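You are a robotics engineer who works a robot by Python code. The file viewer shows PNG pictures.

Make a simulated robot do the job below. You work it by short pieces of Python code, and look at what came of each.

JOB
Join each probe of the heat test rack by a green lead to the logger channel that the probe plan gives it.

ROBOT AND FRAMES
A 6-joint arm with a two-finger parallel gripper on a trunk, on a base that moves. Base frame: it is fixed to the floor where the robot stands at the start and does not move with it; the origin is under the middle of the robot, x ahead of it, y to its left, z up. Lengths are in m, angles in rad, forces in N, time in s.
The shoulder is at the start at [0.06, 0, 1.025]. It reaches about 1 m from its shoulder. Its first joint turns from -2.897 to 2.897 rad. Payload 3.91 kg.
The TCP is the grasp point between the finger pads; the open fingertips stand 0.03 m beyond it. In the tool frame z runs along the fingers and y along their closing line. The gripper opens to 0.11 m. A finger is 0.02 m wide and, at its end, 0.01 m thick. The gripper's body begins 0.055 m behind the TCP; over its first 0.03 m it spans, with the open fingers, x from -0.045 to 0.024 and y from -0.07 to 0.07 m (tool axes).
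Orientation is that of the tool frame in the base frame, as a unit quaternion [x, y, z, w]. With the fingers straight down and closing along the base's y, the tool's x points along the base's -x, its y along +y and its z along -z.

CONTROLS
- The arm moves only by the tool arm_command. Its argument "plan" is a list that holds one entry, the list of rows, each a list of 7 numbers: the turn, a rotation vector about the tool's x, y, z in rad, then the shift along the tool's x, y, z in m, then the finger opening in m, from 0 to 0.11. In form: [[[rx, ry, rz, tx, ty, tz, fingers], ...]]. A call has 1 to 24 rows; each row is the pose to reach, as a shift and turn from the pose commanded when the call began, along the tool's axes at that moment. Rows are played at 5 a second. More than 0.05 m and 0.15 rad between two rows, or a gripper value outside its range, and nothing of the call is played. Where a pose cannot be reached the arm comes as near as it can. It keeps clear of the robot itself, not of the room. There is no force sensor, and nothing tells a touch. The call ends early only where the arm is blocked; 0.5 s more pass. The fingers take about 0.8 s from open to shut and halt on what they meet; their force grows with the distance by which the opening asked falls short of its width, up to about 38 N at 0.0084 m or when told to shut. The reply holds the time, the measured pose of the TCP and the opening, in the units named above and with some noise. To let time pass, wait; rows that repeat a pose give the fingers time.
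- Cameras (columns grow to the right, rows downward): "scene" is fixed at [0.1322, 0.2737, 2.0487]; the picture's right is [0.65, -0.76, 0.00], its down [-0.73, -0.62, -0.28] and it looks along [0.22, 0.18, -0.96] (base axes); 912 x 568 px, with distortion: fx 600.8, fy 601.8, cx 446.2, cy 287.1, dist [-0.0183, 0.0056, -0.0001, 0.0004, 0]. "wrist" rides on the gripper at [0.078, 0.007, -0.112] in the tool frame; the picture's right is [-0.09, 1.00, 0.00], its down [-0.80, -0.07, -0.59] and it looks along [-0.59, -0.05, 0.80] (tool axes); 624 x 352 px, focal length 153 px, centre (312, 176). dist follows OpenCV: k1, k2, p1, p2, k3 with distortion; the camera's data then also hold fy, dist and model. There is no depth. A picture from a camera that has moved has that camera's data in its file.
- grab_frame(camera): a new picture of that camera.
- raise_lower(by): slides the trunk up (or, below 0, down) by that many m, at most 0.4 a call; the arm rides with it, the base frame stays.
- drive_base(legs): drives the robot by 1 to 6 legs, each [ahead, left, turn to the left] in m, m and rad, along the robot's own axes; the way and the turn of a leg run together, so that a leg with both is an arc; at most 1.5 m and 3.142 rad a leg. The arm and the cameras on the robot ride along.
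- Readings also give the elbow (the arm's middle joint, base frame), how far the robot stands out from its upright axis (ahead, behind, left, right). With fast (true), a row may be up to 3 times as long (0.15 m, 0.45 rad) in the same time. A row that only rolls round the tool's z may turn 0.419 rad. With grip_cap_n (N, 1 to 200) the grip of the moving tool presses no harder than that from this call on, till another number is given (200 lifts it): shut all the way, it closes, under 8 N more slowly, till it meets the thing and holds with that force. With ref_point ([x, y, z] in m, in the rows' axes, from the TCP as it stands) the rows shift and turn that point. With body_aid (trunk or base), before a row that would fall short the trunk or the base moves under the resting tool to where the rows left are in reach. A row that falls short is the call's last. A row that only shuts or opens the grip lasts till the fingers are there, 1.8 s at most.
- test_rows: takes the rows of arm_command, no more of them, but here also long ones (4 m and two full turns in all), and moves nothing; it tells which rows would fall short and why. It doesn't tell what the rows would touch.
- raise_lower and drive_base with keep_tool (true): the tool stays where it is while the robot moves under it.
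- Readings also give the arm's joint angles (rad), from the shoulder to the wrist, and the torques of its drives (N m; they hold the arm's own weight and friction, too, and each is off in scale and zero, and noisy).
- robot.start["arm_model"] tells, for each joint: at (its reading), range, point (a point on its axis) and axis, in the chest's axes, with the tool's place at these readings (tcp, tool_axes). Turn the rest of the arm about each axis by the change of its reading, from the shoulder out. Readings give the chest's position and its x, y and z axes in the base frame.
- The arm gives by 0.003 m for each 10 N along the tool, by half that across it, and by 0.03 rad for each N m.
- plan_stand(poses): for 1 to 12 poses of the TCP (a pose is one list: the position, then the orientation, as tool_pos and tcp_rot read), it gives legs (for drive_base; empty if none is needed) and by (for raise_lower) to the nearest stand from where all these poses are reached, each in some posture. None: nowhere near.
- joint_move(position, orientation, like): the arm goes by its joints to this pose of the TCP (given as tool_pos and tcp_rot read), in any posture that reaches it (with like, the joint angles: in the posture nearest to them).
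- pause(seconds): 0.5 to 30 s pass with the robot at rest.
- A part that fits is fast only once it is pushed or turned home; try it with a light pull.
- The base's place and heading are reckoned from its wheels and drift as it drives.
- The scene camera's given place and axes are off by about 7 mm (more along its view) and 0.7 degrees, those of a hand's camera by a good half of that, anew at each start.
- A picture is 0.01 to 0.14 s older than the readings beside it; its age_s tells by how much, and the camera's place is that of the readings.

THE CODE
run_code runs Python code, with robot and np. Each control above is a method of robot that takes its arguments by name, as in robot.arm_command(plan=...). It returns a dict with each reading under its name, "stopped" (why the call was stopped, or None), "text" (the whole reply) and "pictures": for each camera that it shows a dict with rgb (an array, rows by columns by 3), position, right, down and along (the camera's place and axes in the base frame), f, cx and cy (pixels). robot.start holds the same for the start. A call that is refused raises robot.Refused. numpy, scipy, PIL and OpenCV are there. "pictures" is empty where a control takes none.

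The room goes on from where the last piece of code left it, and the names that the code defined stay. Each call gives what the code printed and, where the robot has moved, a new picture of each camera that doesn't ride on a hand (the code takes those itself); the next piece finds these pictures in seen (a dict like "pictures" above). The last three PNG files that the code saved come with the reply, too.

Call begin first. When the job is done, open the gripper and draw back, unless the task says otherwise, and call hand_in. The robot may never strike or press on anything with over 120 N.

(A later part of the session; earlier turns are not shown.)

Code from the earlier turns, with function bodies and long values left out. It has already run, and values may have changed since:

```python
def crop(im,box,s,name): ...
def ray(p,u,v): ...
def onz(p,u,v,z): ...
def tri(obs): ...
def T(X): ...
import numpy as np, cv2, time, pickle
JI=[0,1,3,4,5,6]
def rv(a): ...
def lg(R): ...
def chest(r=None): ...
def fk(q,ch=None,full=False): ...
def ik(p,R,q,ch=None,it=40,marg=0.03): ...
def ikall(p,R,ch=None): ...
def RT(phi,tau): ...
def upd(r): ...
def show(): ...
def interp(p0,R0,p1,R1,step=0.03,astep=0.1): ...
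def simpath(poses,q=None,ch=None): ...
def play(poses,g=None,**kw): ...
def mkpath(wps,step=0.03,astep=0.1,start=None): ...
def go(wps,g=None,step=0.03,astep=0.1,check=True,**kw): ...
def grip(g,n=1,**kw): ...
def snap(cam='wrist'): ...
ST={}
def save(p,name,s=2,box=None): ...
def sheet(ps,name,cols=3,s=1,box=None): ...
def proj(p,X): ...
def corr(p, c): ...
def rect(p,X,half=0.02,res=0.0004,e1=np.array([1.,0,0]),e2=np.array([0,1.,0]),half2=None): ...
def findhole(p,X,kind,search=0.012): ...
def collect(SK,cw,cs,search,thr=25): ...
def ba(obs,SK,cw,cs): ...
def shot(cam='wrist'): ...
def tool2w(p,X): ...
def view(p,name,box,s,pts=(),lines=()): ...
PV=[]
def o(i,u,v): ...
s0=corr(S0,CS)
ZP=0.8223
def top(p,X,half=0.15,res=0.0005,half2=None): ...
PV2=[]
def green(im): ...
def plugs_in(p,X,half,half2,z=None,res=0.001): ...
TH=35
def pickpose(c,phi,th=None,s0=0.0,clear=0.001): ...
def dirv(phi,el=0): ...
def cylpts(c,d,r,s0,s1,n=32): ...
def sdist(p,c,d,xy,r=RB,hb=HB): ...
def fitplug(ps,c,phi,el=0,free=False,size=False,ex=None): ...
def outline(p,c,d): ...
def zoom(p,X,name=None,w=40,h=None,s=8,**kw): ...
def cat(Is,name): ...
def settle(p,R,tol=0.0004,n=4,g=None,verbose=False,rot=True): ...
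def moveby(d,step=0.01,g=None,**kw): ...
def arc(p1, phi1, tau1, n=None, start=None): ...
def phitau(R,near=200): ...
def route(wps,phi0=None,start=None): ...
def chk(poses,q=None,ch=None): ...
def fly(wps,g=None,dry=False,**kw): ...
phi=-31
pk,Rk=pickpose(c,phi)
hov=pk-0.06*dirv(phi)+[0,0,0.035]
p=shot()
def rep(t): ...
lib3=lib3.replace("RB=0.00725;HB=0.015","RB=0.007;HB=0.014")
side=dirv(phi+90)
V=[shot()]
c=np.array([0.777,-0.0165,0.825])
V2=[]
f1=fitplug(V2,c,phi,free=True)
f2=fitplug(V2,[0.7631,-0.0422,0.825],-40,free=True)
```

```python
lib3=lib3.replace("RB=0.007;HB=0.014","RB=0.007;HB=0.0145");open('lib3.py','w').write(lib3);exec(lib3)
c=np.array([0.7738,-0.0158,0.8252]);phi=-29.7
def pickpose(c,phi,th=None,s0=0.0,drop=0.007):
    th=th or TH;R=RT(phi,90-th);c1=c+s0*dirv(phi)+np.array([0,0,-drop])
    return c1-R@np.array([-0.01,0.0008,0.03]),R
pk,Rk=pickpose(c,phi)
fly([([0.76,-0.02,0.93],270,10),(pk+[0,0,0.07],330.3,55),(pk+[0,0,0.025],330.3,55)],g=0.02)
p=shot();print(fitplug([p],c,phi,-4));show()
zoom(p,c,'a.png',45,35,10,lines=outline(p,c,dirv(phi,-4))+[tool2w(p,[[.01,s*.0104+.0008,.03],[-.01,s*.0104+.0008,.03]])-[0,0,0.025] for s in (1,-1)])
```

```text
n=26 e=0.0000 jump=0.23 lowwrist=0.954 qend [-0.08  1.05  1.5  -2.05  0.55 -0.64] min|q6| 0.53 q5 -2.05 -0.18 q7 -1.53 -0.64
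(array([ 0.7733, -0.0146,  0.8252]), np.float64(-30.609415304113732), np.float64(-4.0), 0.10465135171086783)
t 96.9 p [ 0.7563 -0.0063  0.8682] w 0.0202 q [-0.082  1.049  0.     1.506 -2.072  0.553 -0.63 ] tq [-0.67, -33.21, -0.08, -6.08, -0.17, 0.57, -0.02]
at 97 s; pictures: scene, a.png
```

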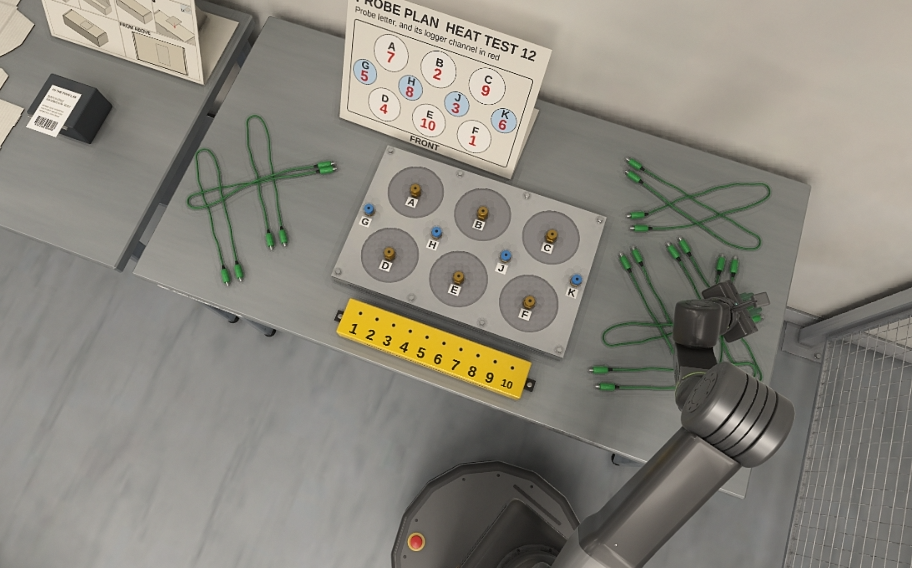

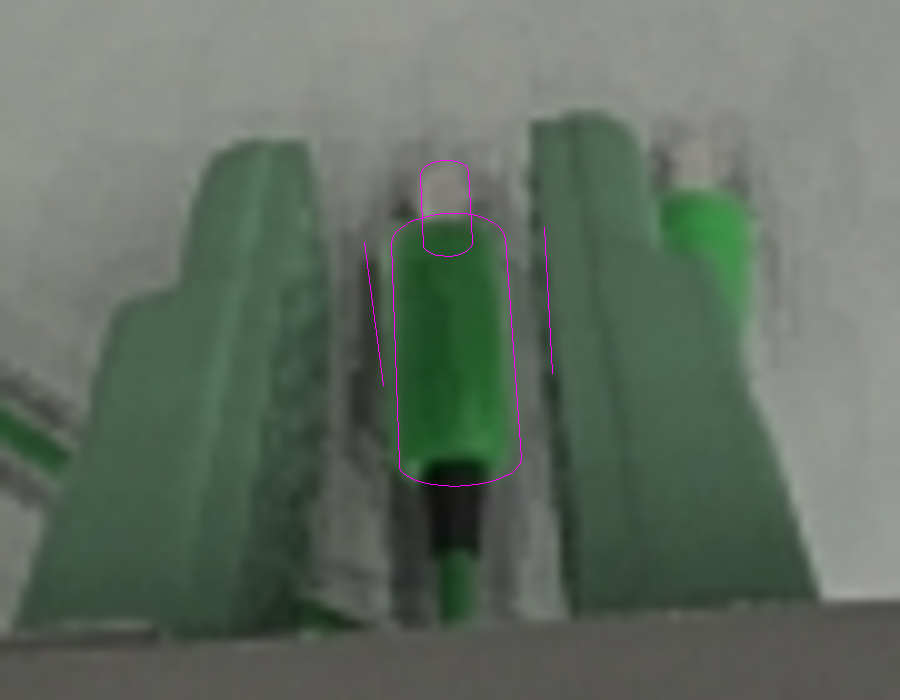

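```python
def tq(n=1):
    t=[ST['r']['joint torques']]
    for i in range(n-1): t.append(upd(robot.pause(seconds=0.5))['joint torques'])
    return np.mean(t,0)
def jac():
    pp,RR,pts,axs=fk(ST['q'],None,True);return np.cross(axs,pp-pts)
def fz(t,t0):
    J=jac()[:,2];w=np.array([0,1/.3,1/.25,1/.06,1/.06,0])**2
    return float(-(J*w*(t-t0)[JI]).sum()/(J*J*w).sum())
pk=pk+0.0008*dirv(phi+90)
go([(pk+[0,0,0.007],Rk)],step=0.005);t0=tq(2);print(jac()[:,2])
for h in (5,3,2,1,0,-1,-2,-3,-4):
    play([(pk+[0,0,h/1000],Rk)]*2);t=tq(1);F=fz(t,t0)
    print(h,(ST['p']-pk)*1000,(t-t0)[JI].round(2),round(F,1),lg(ST['R']@Rk.T)*1000)
    if F>5: break
p=shot();zoom(p,c,'a.png',45,35,10,lines=outline(p,c,dirv(phi,-4)))
```

```text
[ 0.0004 -0.6927 -0.3358 -0.0324  0.1397  0.    ]
5 [-0.4288 -0.5237  4.6012] [-0.5   0.22  0.35 -0.07 -0.1   0.04] 0.5 [-1.9091 -4.7658  3.0441]
3 [-1.7288 -0.8237  3.5012] [-0.38  0.82  0.08 -0.05  0.06  0.08] 0.3 [-1.9091 -4.7658  3.0441]
2 [0.3712 0.8763 2.9012] [-0.65  0.7  -0.49  0.08 -0.04 -0.02] 0.4 [-1.9091 -4.7658  3.0441]
1 [-0.1288 -1.7237  2.6012] [ 0.35 -0.53  0.2  -0.07 -0.02  0.08] -0.2 [-1.9091 -4.7658  3.0441]
0 [-0.3288 -1.7237  2.5012] [-1.24  2.76  1.71  0.05 -0.24  0.12] 3.1 [-2.1475 -5.6629  2.5919]
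-1 [-0.3288 -1.6237  2.5012] [-0.04  4.62  2.09  0.26 -0.51 -0.06] 5.3 [-3.8623 -5.2074  1.6987]
at 102 s; pictures: scene, a.png
```

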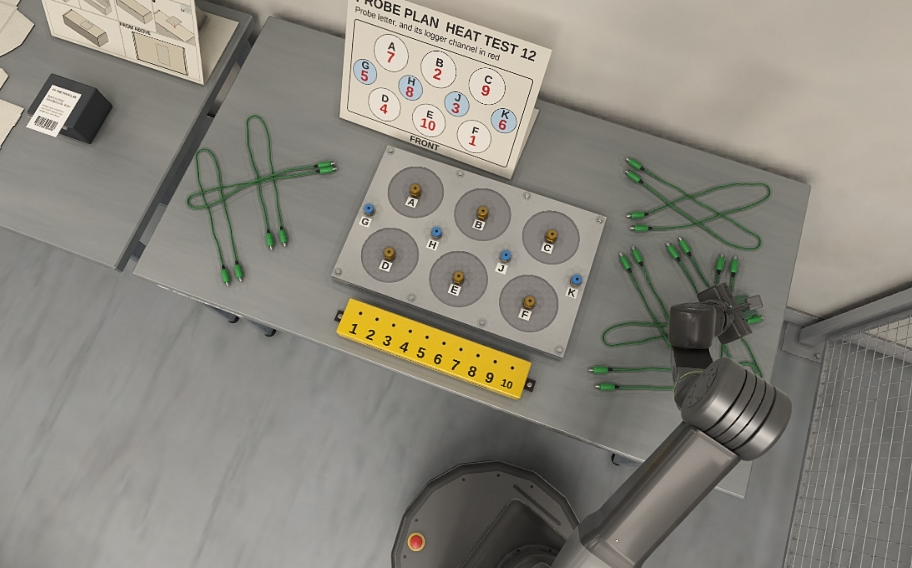

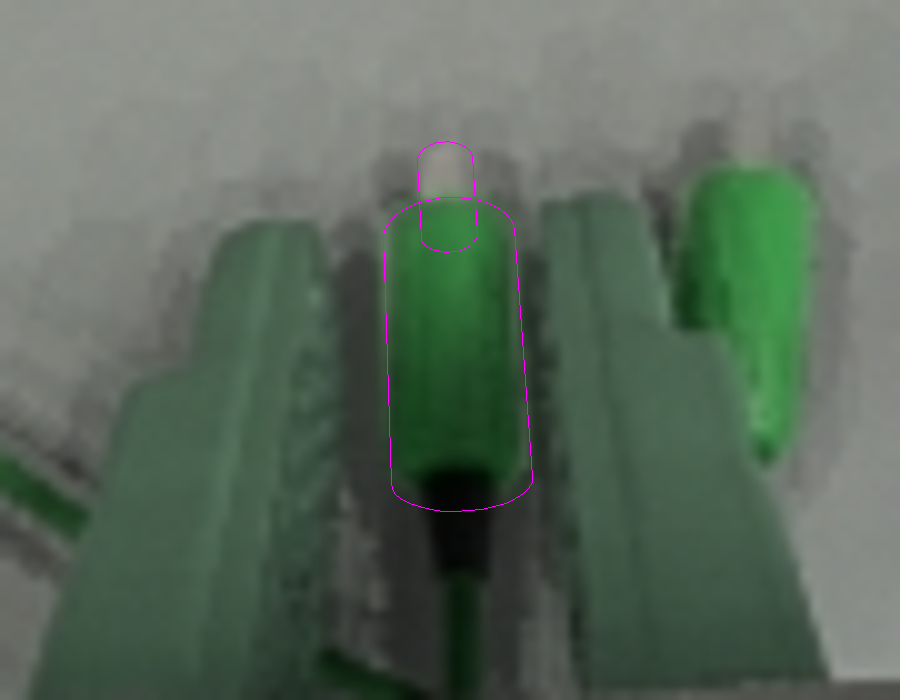

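```python
play([(pk+[0,0,0.0012],Rk)]*2);pa=shot();print((ST['p']-pk)*1000)
grip(0.0,1);grip(0.0,2);show();pb=shot();print((ST['p']-pk)*1000)
moveby([0,0,0.04]);show();pc_=shot()
BOX=(275,125,345,200)
cat([view(p,None,BOX,8) for p in (pa,pb,pc_)],'a.png')
```

```text
[-0.5288 -1.6237  2.5012]
t 103.5 p [ 0.7576 -0.0071  0.8463] w 0.0124 q [-0.077  1.094  0.     1.492 -2.117  0.565 -0.581] tq [-0.54, -33.24, -0.05, -5.25, -0.03, 0.59, -0.04]
[-0.6288 -2.0237  2.7012]
t 104.7 p [ 0.7577 -0.0072  0.8858] w 0.0124 q [-0.086  1.018  0.     1.51  -2.021  0.541 -0.682] tq [-1.05, -32.19, -0.11, -6.78, -0.07, 0.61, -0.04]
at 105 s; pictures: scene, a.png
```

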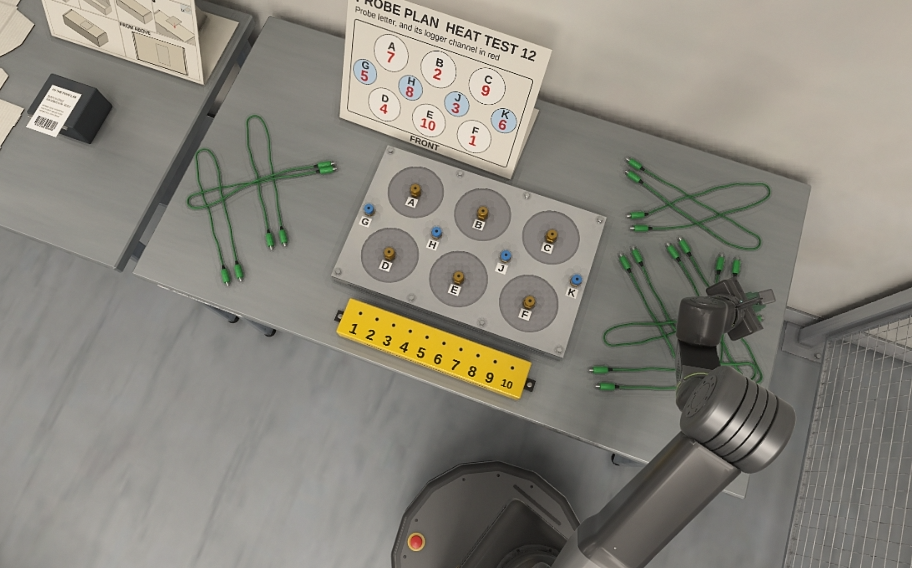

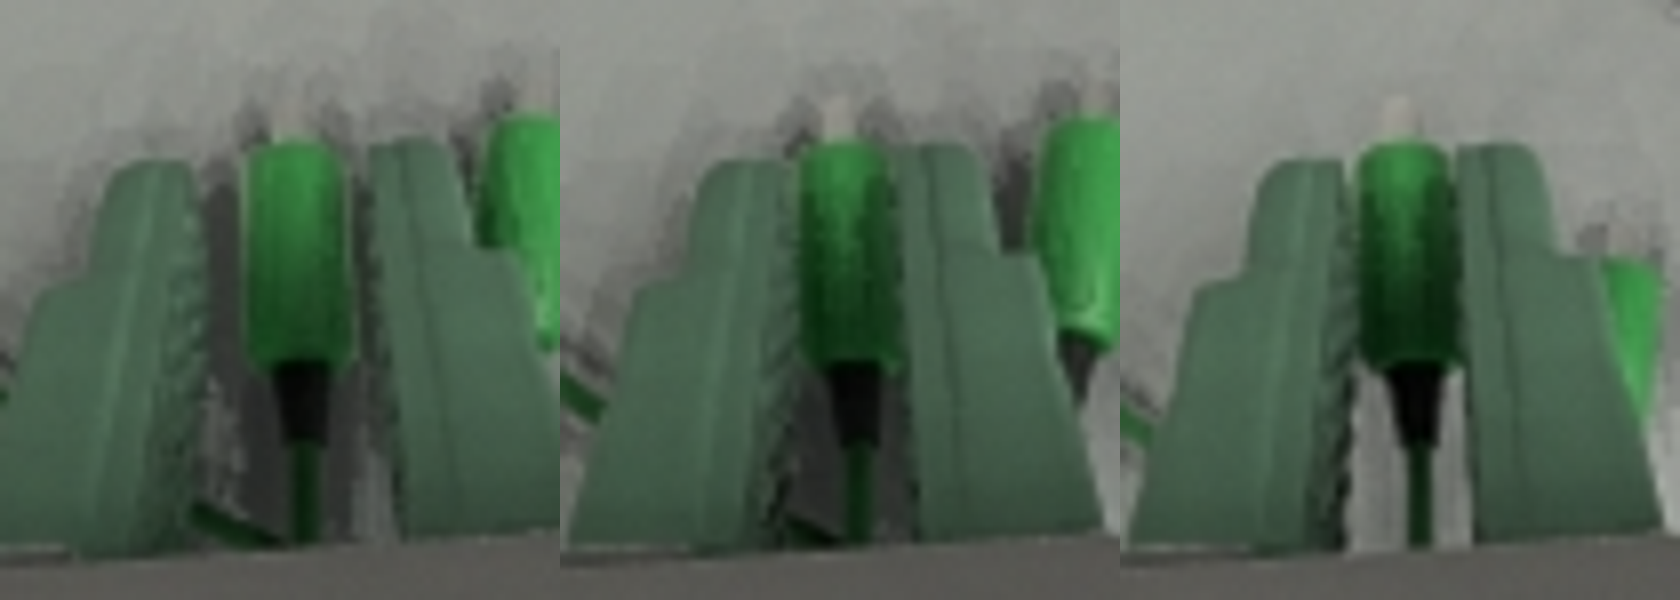

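```python
INH0=pc_
fly([([0.72,0.03,0.97],320,35),([0.62,0.16,1.08],290,-20)])
s=shot('scene');p=shot();save(s,'a.png',4,(480,130,830,440));save(p,'b.png',2);show()
```

```text
n=18 e=0.0000 jump=0.28 lowwrist=0.992 qend [-0.26  0.7   0.99  0.35  1.49 -1.69] min|q6| 0.52 q5 -1.75 0.35 q7 -1.85 -0.89
t 109.6 p [0.6184 0.1592 1.0813] w 0.0124 q [-0.264  0.689  0.     0.995  0.346  1.491 -1.693] tq [-0.24, -29.52, -0.12, -10.45, -0.6, 0.06, -0.08]
at 110 s; pictures: scene, a.png, b.png
```

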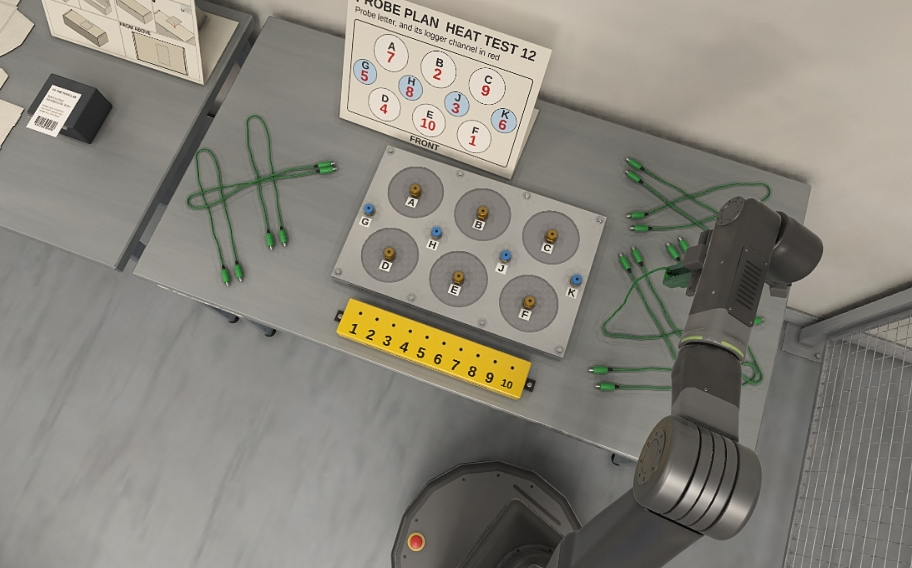

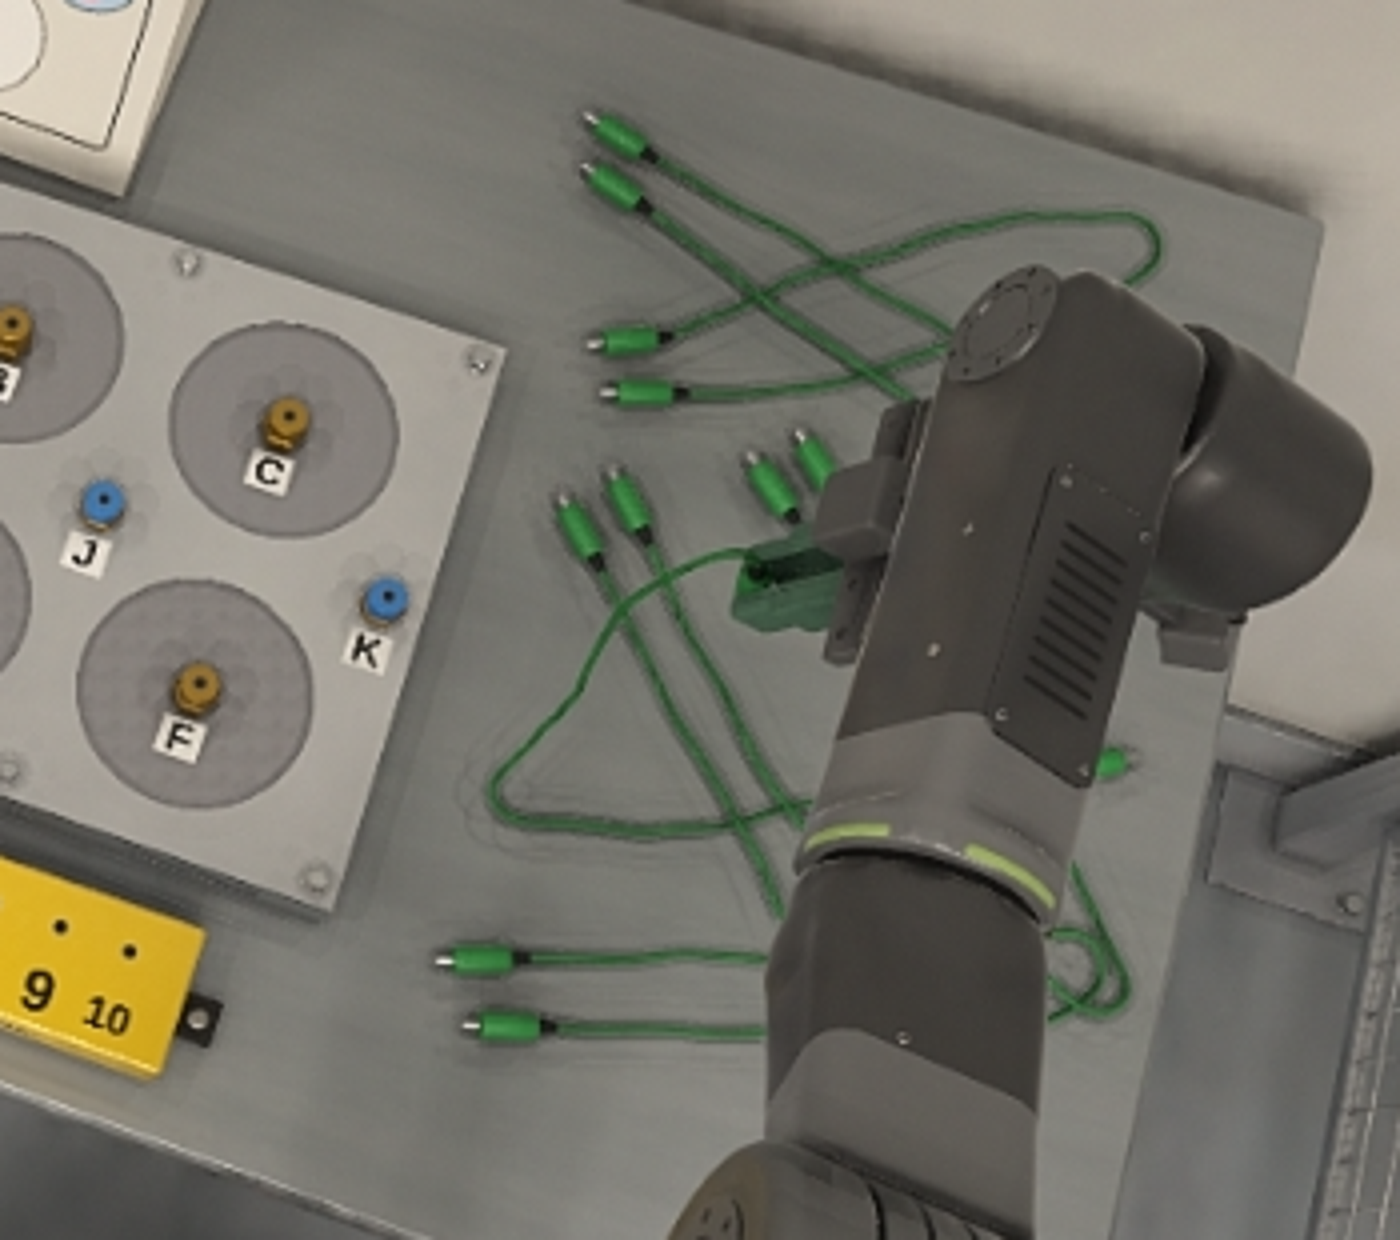

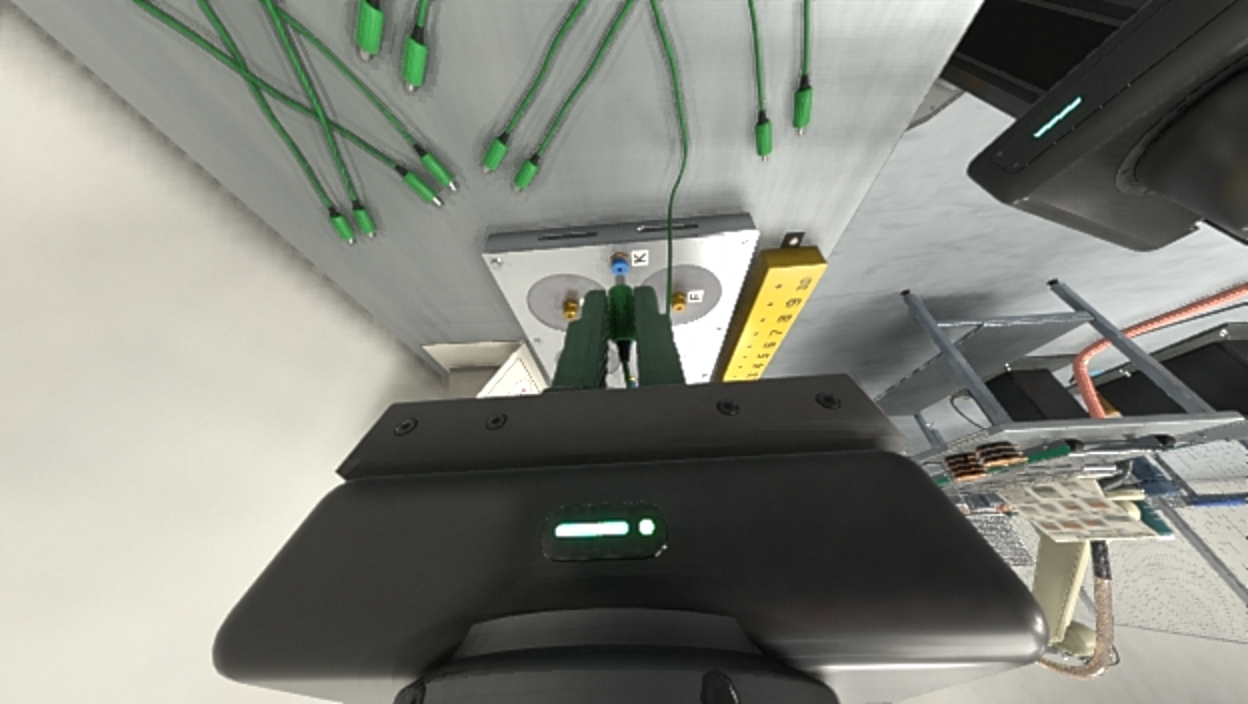

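```python
fly([([0.48,0.38,1.10],240,-20)]);sa=shot('scene')
fly([([0.44,0.48,1.15],230,-20)]);sb=shot('scene');show()
cat([view(s,None,(480,180,800,440),3) for s in (sa,sb)],'a.png')
```

```text
n=11 e=0.0000 jump=0.16 lowwrist=1.274 qend [-0.82  0.49  1.31  0.09  1.   -0.26] min|q6| 1.0 q5 0.09 0.35 q7 -1.59 -0.26
n=5 e=0.0000 jump=0.10 lowwrist=1.303 qend [-1.02  0.55  1.1  -0.06  1.14  0.16] min|q6| 1.02 q5 -0.06 0.06 q7 -0.17 0.16
t 114.0 p [0.437  0.4804 1.1509] w 0.0124 q [-1.028  0.543  0.     1.107 -0.058  1.145  0.164] tq [0.15, -25.1, -0.09, -11.83, -1.1, -0.33, -0.11]
at 114 s; pictures: scene, a.png
```

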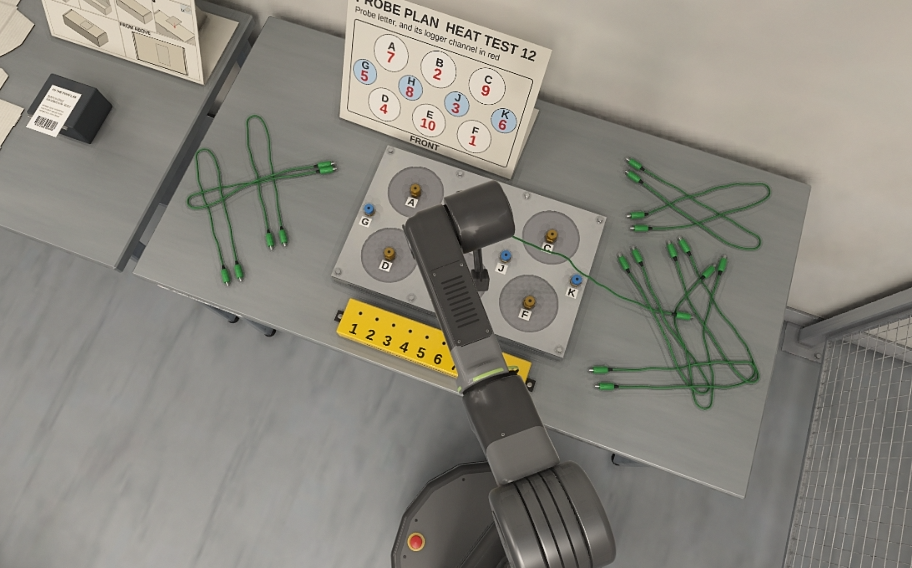

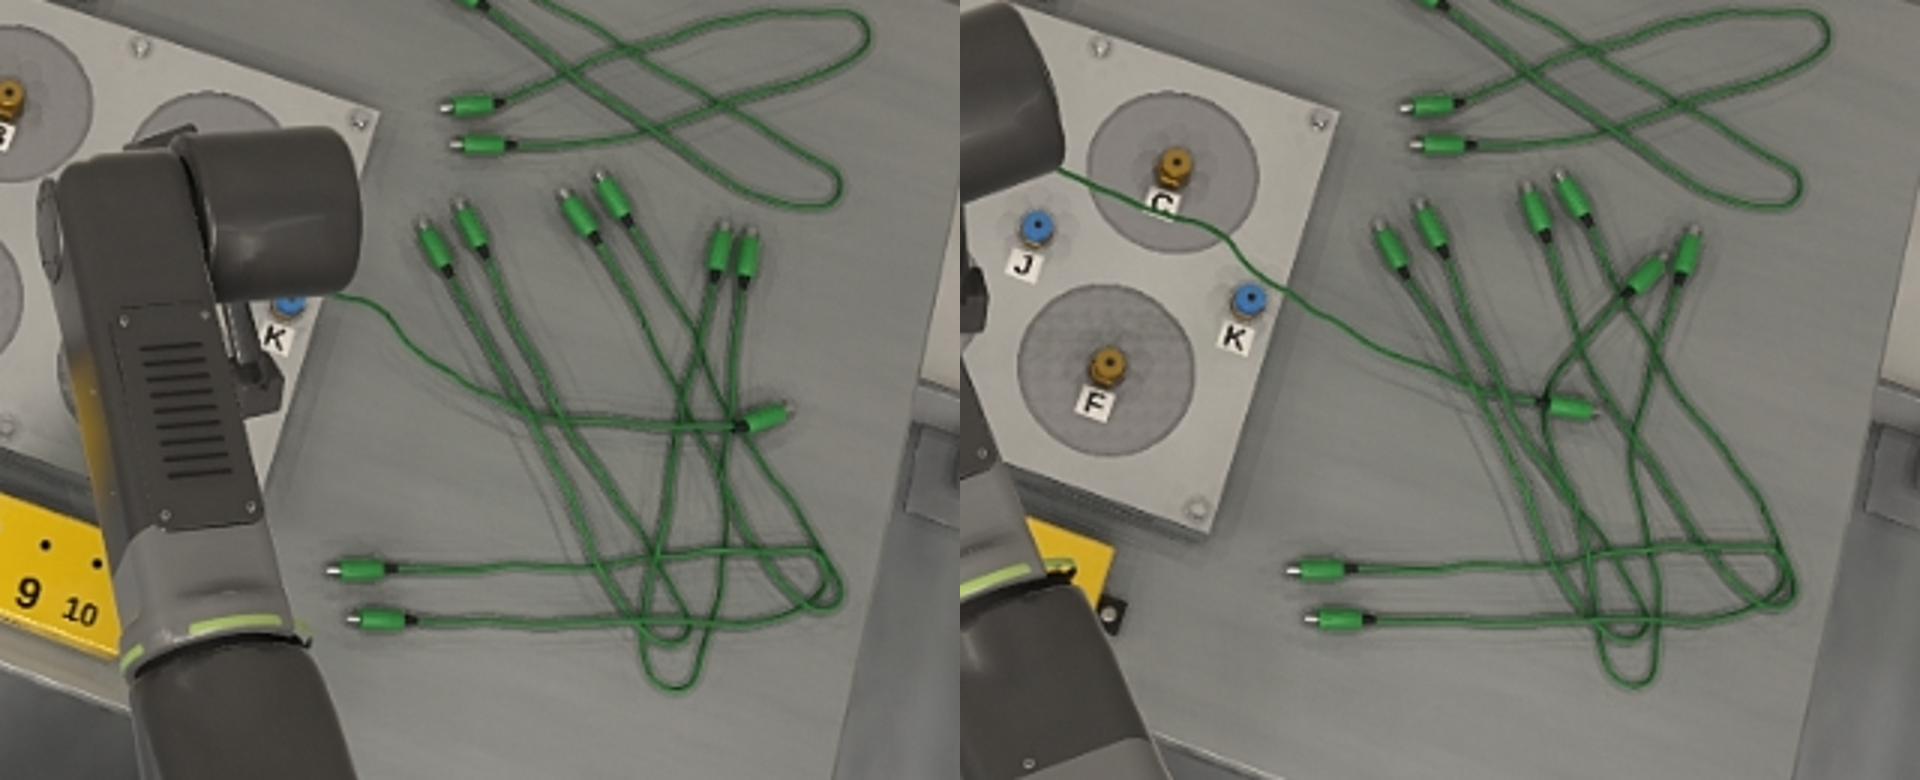

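```python
fly([([0.44,0.49,1.22],230,-20)]);sa=shot('scene')
fly([([0.44,0.48,1.30],230,-20)]);sb=shot('scene');show();p=shot()
cat([view(s,None,(480,180,800,440),3) for s in (sa,sb)],'a.png');save(p,'b.png',3,(0,0,624,200))
```

```text
n=3 e=0.0000 jump=0.07 lowwrist=1.362 qend [-1.03  0.55  0.91 -0.05  1.34  0.16] min|q6| 1.21 q5 -0.05 -0.05 q7 0.16 0.16
n=4 e=0.0000 jump=0.06 lowwrist=1.389 qend [-1.02  0.55  0.69 -0.05  1.56  0.14] min|q6| 1.39 q5 -0.05 -0.05 q7 0.14 0.16
t 116.9 p [0.4401 0.4792 1.3023] w 0.0124 q [-1.026  0.546  0.     0.682 -0.052  1.567  0.143] tq [-0.44, -25.51, 0.01, -11.34, -1.13, -0.3, -0.1]
at 117 s; pictures: scene, a.png, b.png
```

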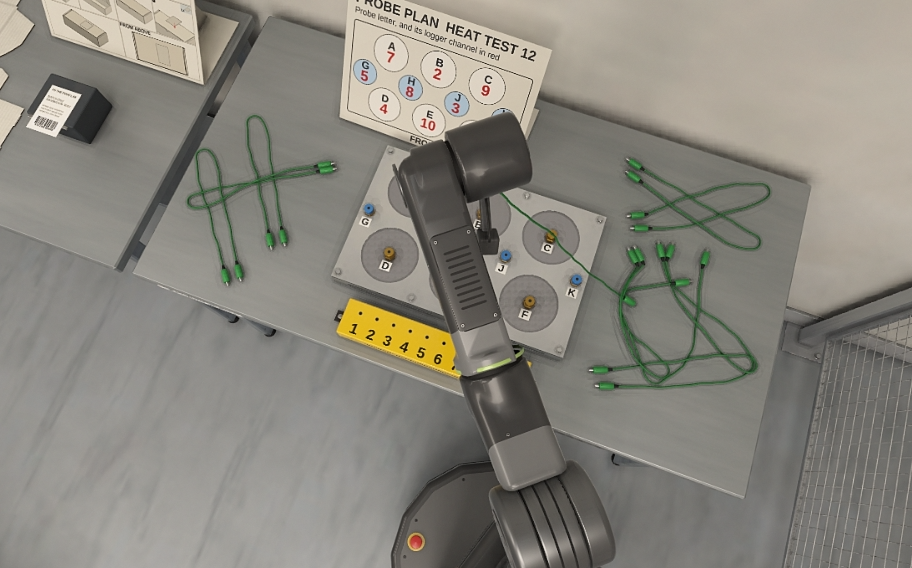

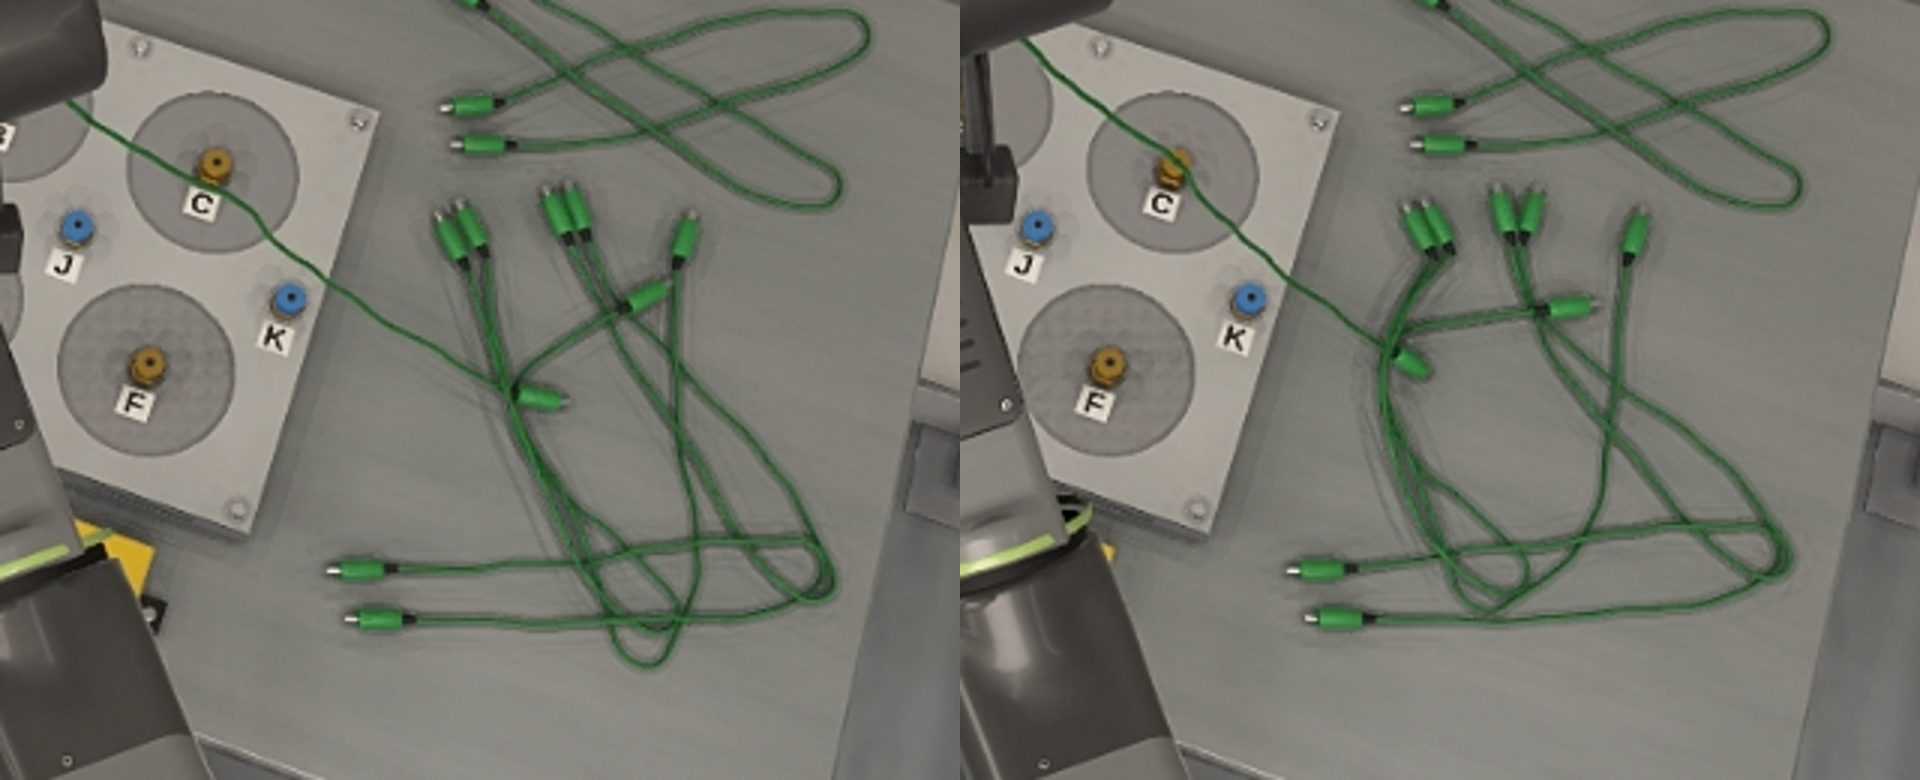

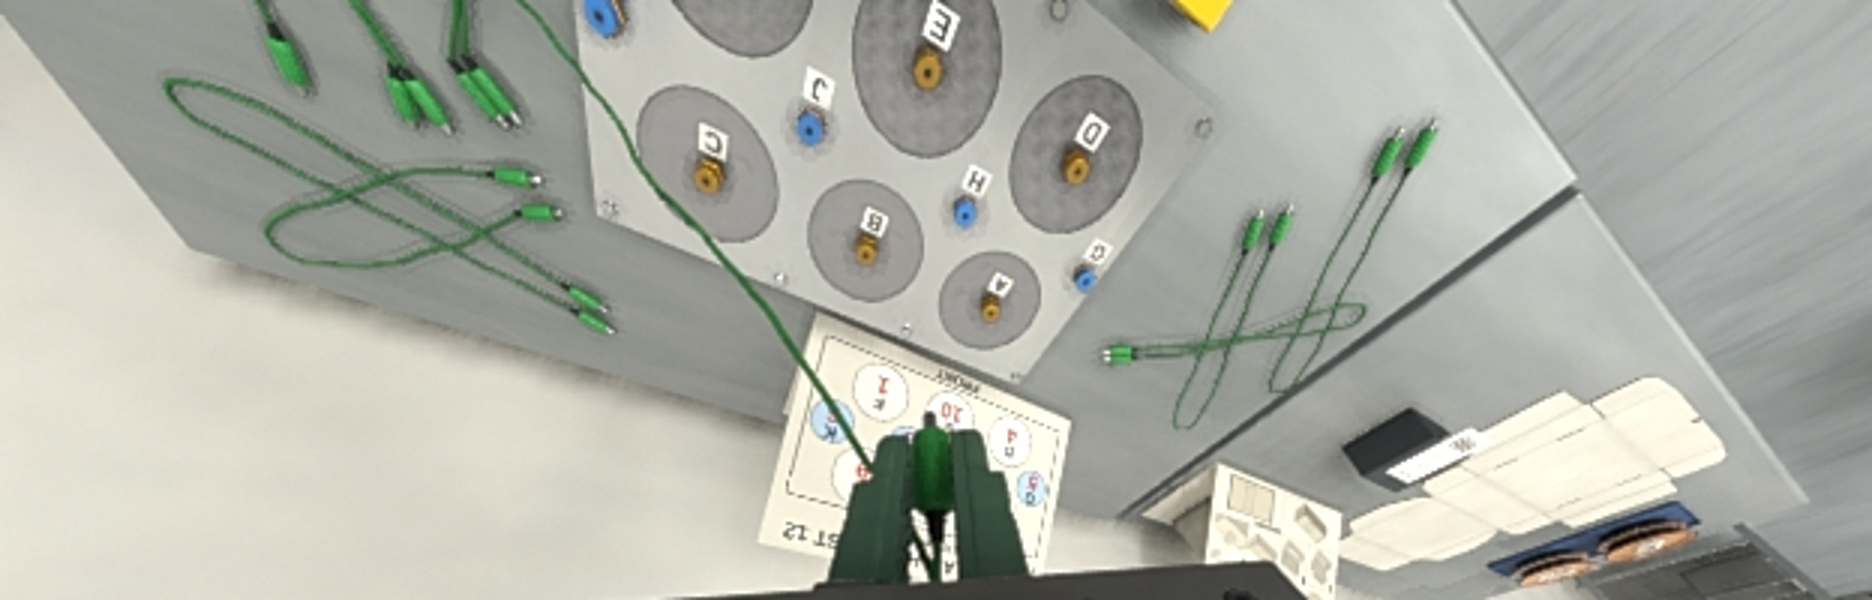

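```python
fly([([0.47,0.40,1.37],230,-25)]);sa=shot('scene')
fly([([0.47,0.38,1.44],230,-30)]);sb=shot('scene');show();p=shot()
cat([view(s,None,(480,180,800,440),3) for s in (sa,sb)],'a.png')
```

```text
n=5 e=0.0000 jump=0.03 lowwrist=1.417 qend [-0.88  0.44  0.66 -0.    1.61  0.01] min|q6| 1.57 q5 -0.04 -0.0 q7 0.01 0.12
n=3 e=0.0000 jump=0.07 lowwrist=1.452 qend [-0.86  0.44  0.47  0.01  1.71 -0.01] min|q6| 1.64 q5 -0.0 0.01 q7 -0.01 0.0
t 120.9 p [0.4702 0.3786 1.4389] w 0.0124 q [-0.859  0.436  0.     0.469  0.01   1.712 -0.009] tq [-0.1, -21.5, 0.41, -11.07, -0.91, -0.33, 0.0]
at 121 s; pictures: scene, a.png
```

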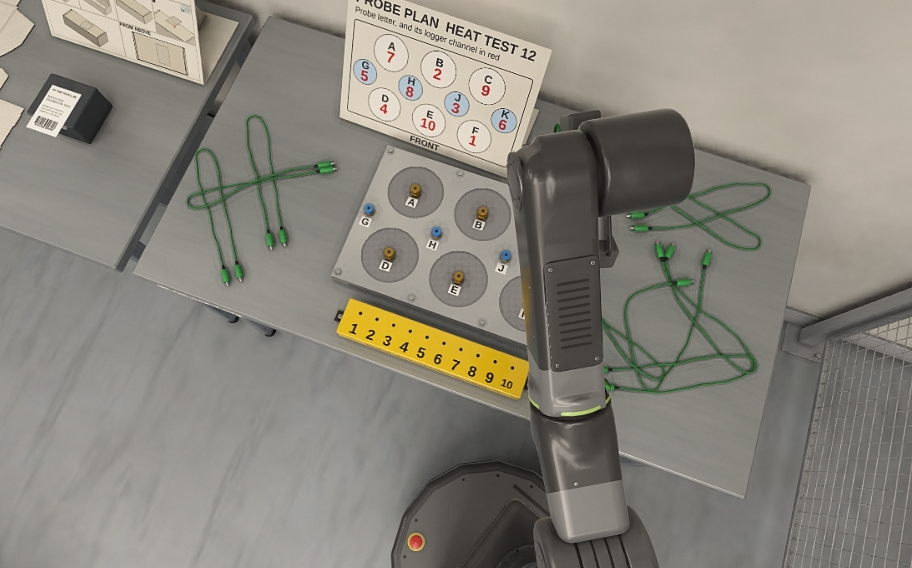

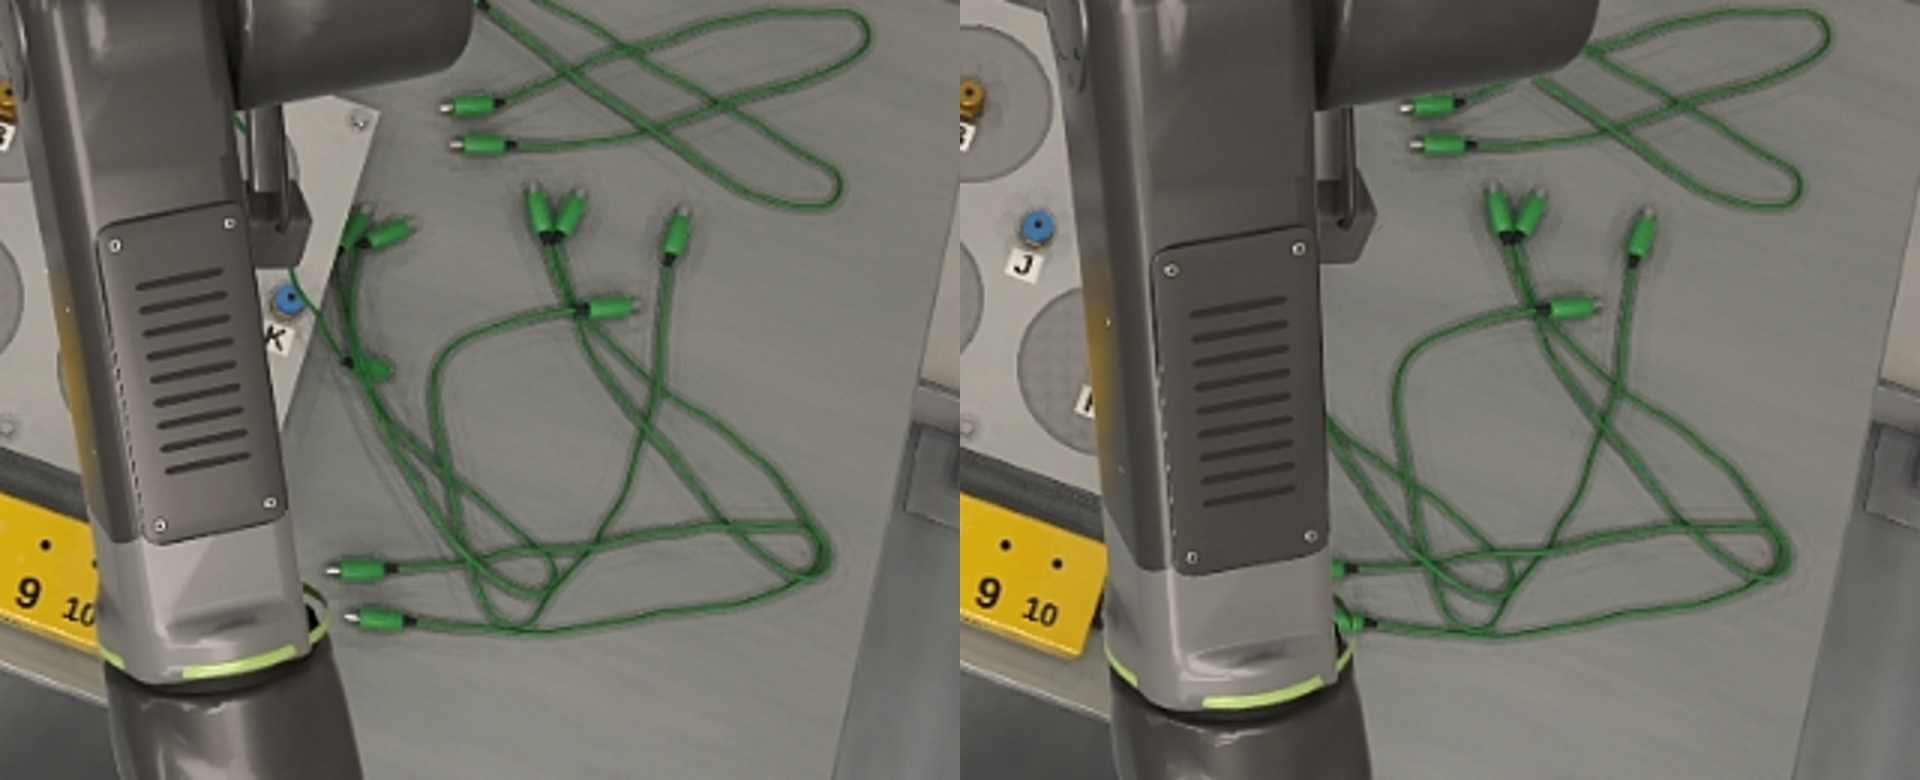

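```python
fly([([0.40,0.50,1.47],230,-35)]);upd(robot.pause(seconds=1.0));sb=shot('scene');show();p=shot()
view(sb,'a.png',(480,180,800,440),4)
```

```text
n=6 e=0.0000 jump=0.08 lowwrist=1.456 qend [-1.13  0.6   0.17 -0.15  1.77  0.18] min|q6| 1.71 q5 -0.15 -0.02 q7 0.03 0.18
t 126.2 p [0.3977 0.4989 1.4703] w 0.0124 q [-1.131  0.595  0.     0.173 -0.15   1.773  0.182] tq [-0.49, -25.45, 0.32, -10.1, -0.82, -0.43, -0.09]
at 126 s; pictures: scene, a.png
```

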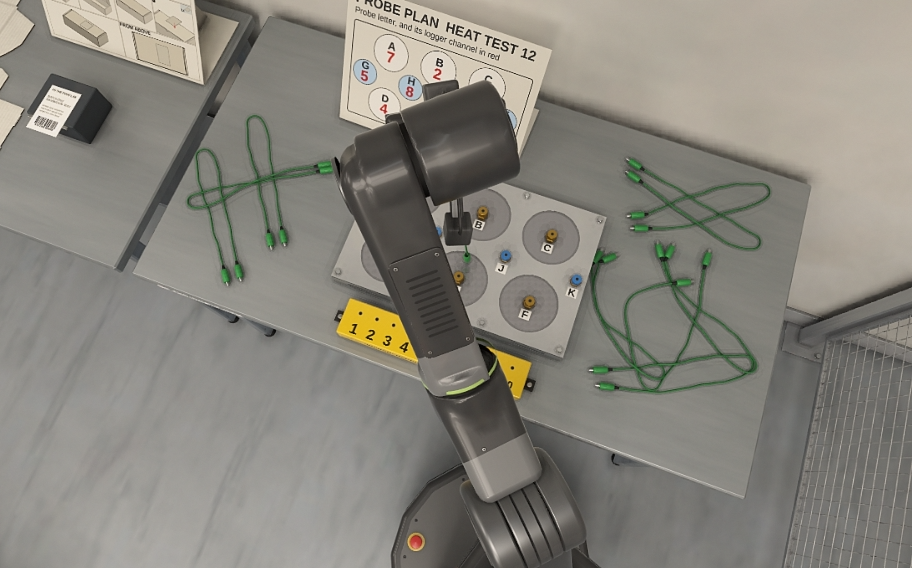

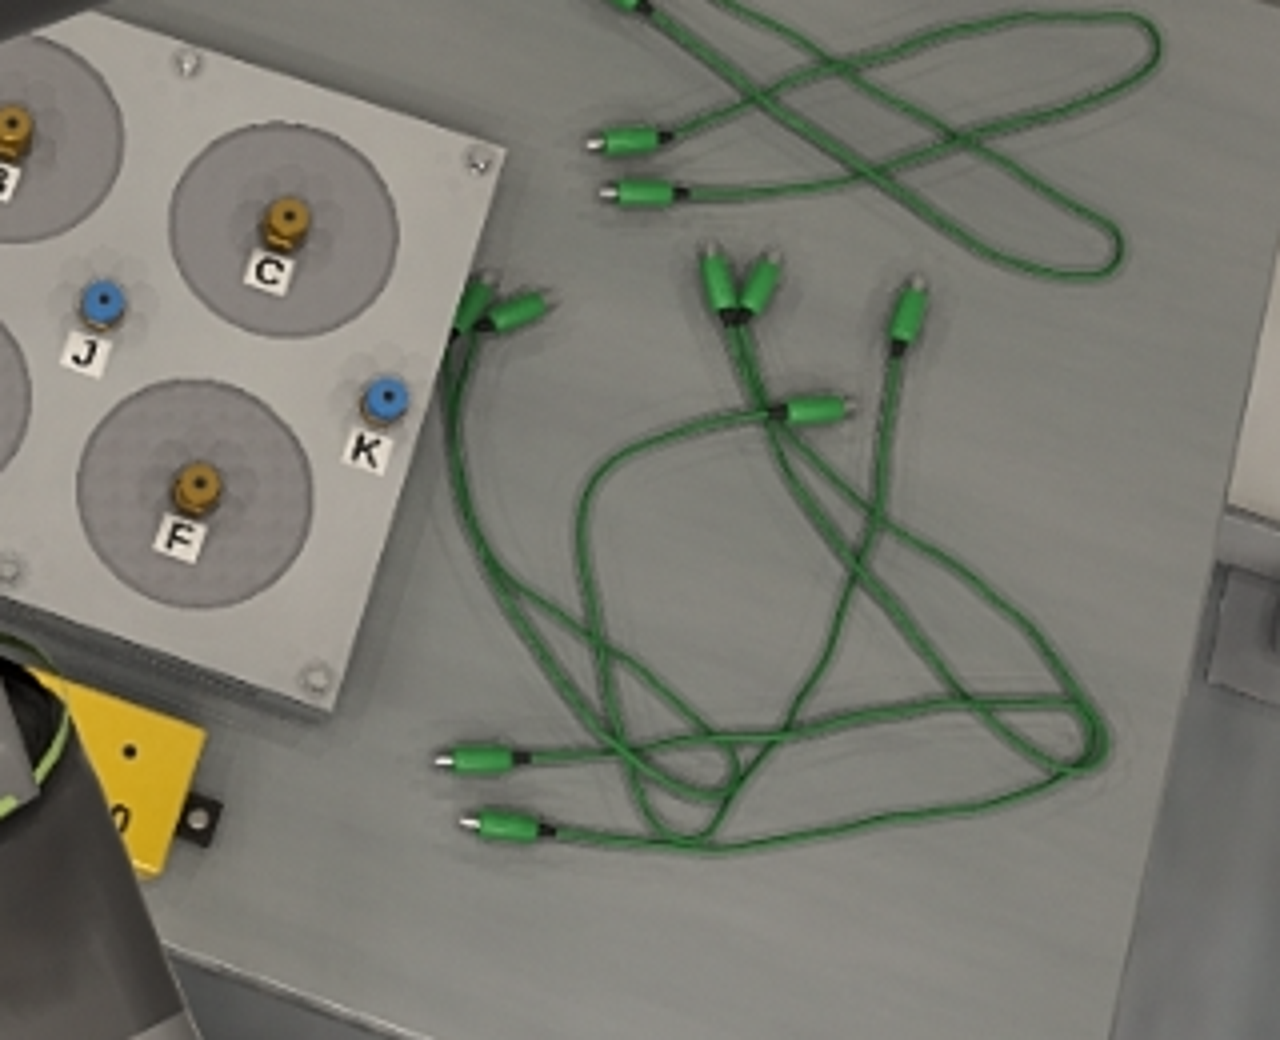

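```python
def insp_R(P,az=None,lean=1.0):
    y=s0['position']-P;y/=np.linalg.norm(y);z=np.cross(y,[0,0,1.]);z/=np.linalg.norm(z)
    return np.stack([np.cross(y,z),y,z],1)
P=np.array([0.46,0.44,1.47]);Ri=insp_R(P);print(Ri)
ps=mkpath([([0.44,0.44,1.47],RT(230,-50)),(P,Ri)],astep=0.08);ok=chk(ps)
if ok:
    play(ps);upd(robot.pause(seconds=1.0));s=shot('scene');p=shot();IS0=s;IW0=p
    fing=[tool2w(s,[[.01,y,-.03],[.01,y,.03],[-.01,y,.03],[-.01,y,-.03]]) for y in (0.007,0.017)]
    cat([zoom(s,s['tp'],None,55,55,8),zoom(s,s['tp'],None,55,55,8,lines=fing)],'a.png');zoom(s,s['tp']-0.08*Ri[:,2],'b.png',200,160,3)
```

```text
[[-0.75   -0.4767 -0.4585]
 [-0.387  -0.246   0.8887]
 [-0.5364  0.8439  0.    ]]
n=22 e=0.0000 jump=0.18 lowwrist=1.423 qend [-0.47  0.55  0.57  1.57  1.57 -0.12] min|q6| 1.26 q5 -0.14 1.57 q7 -0.12 0.17
at 136 s; pictures: scene, a.png, b.png
```

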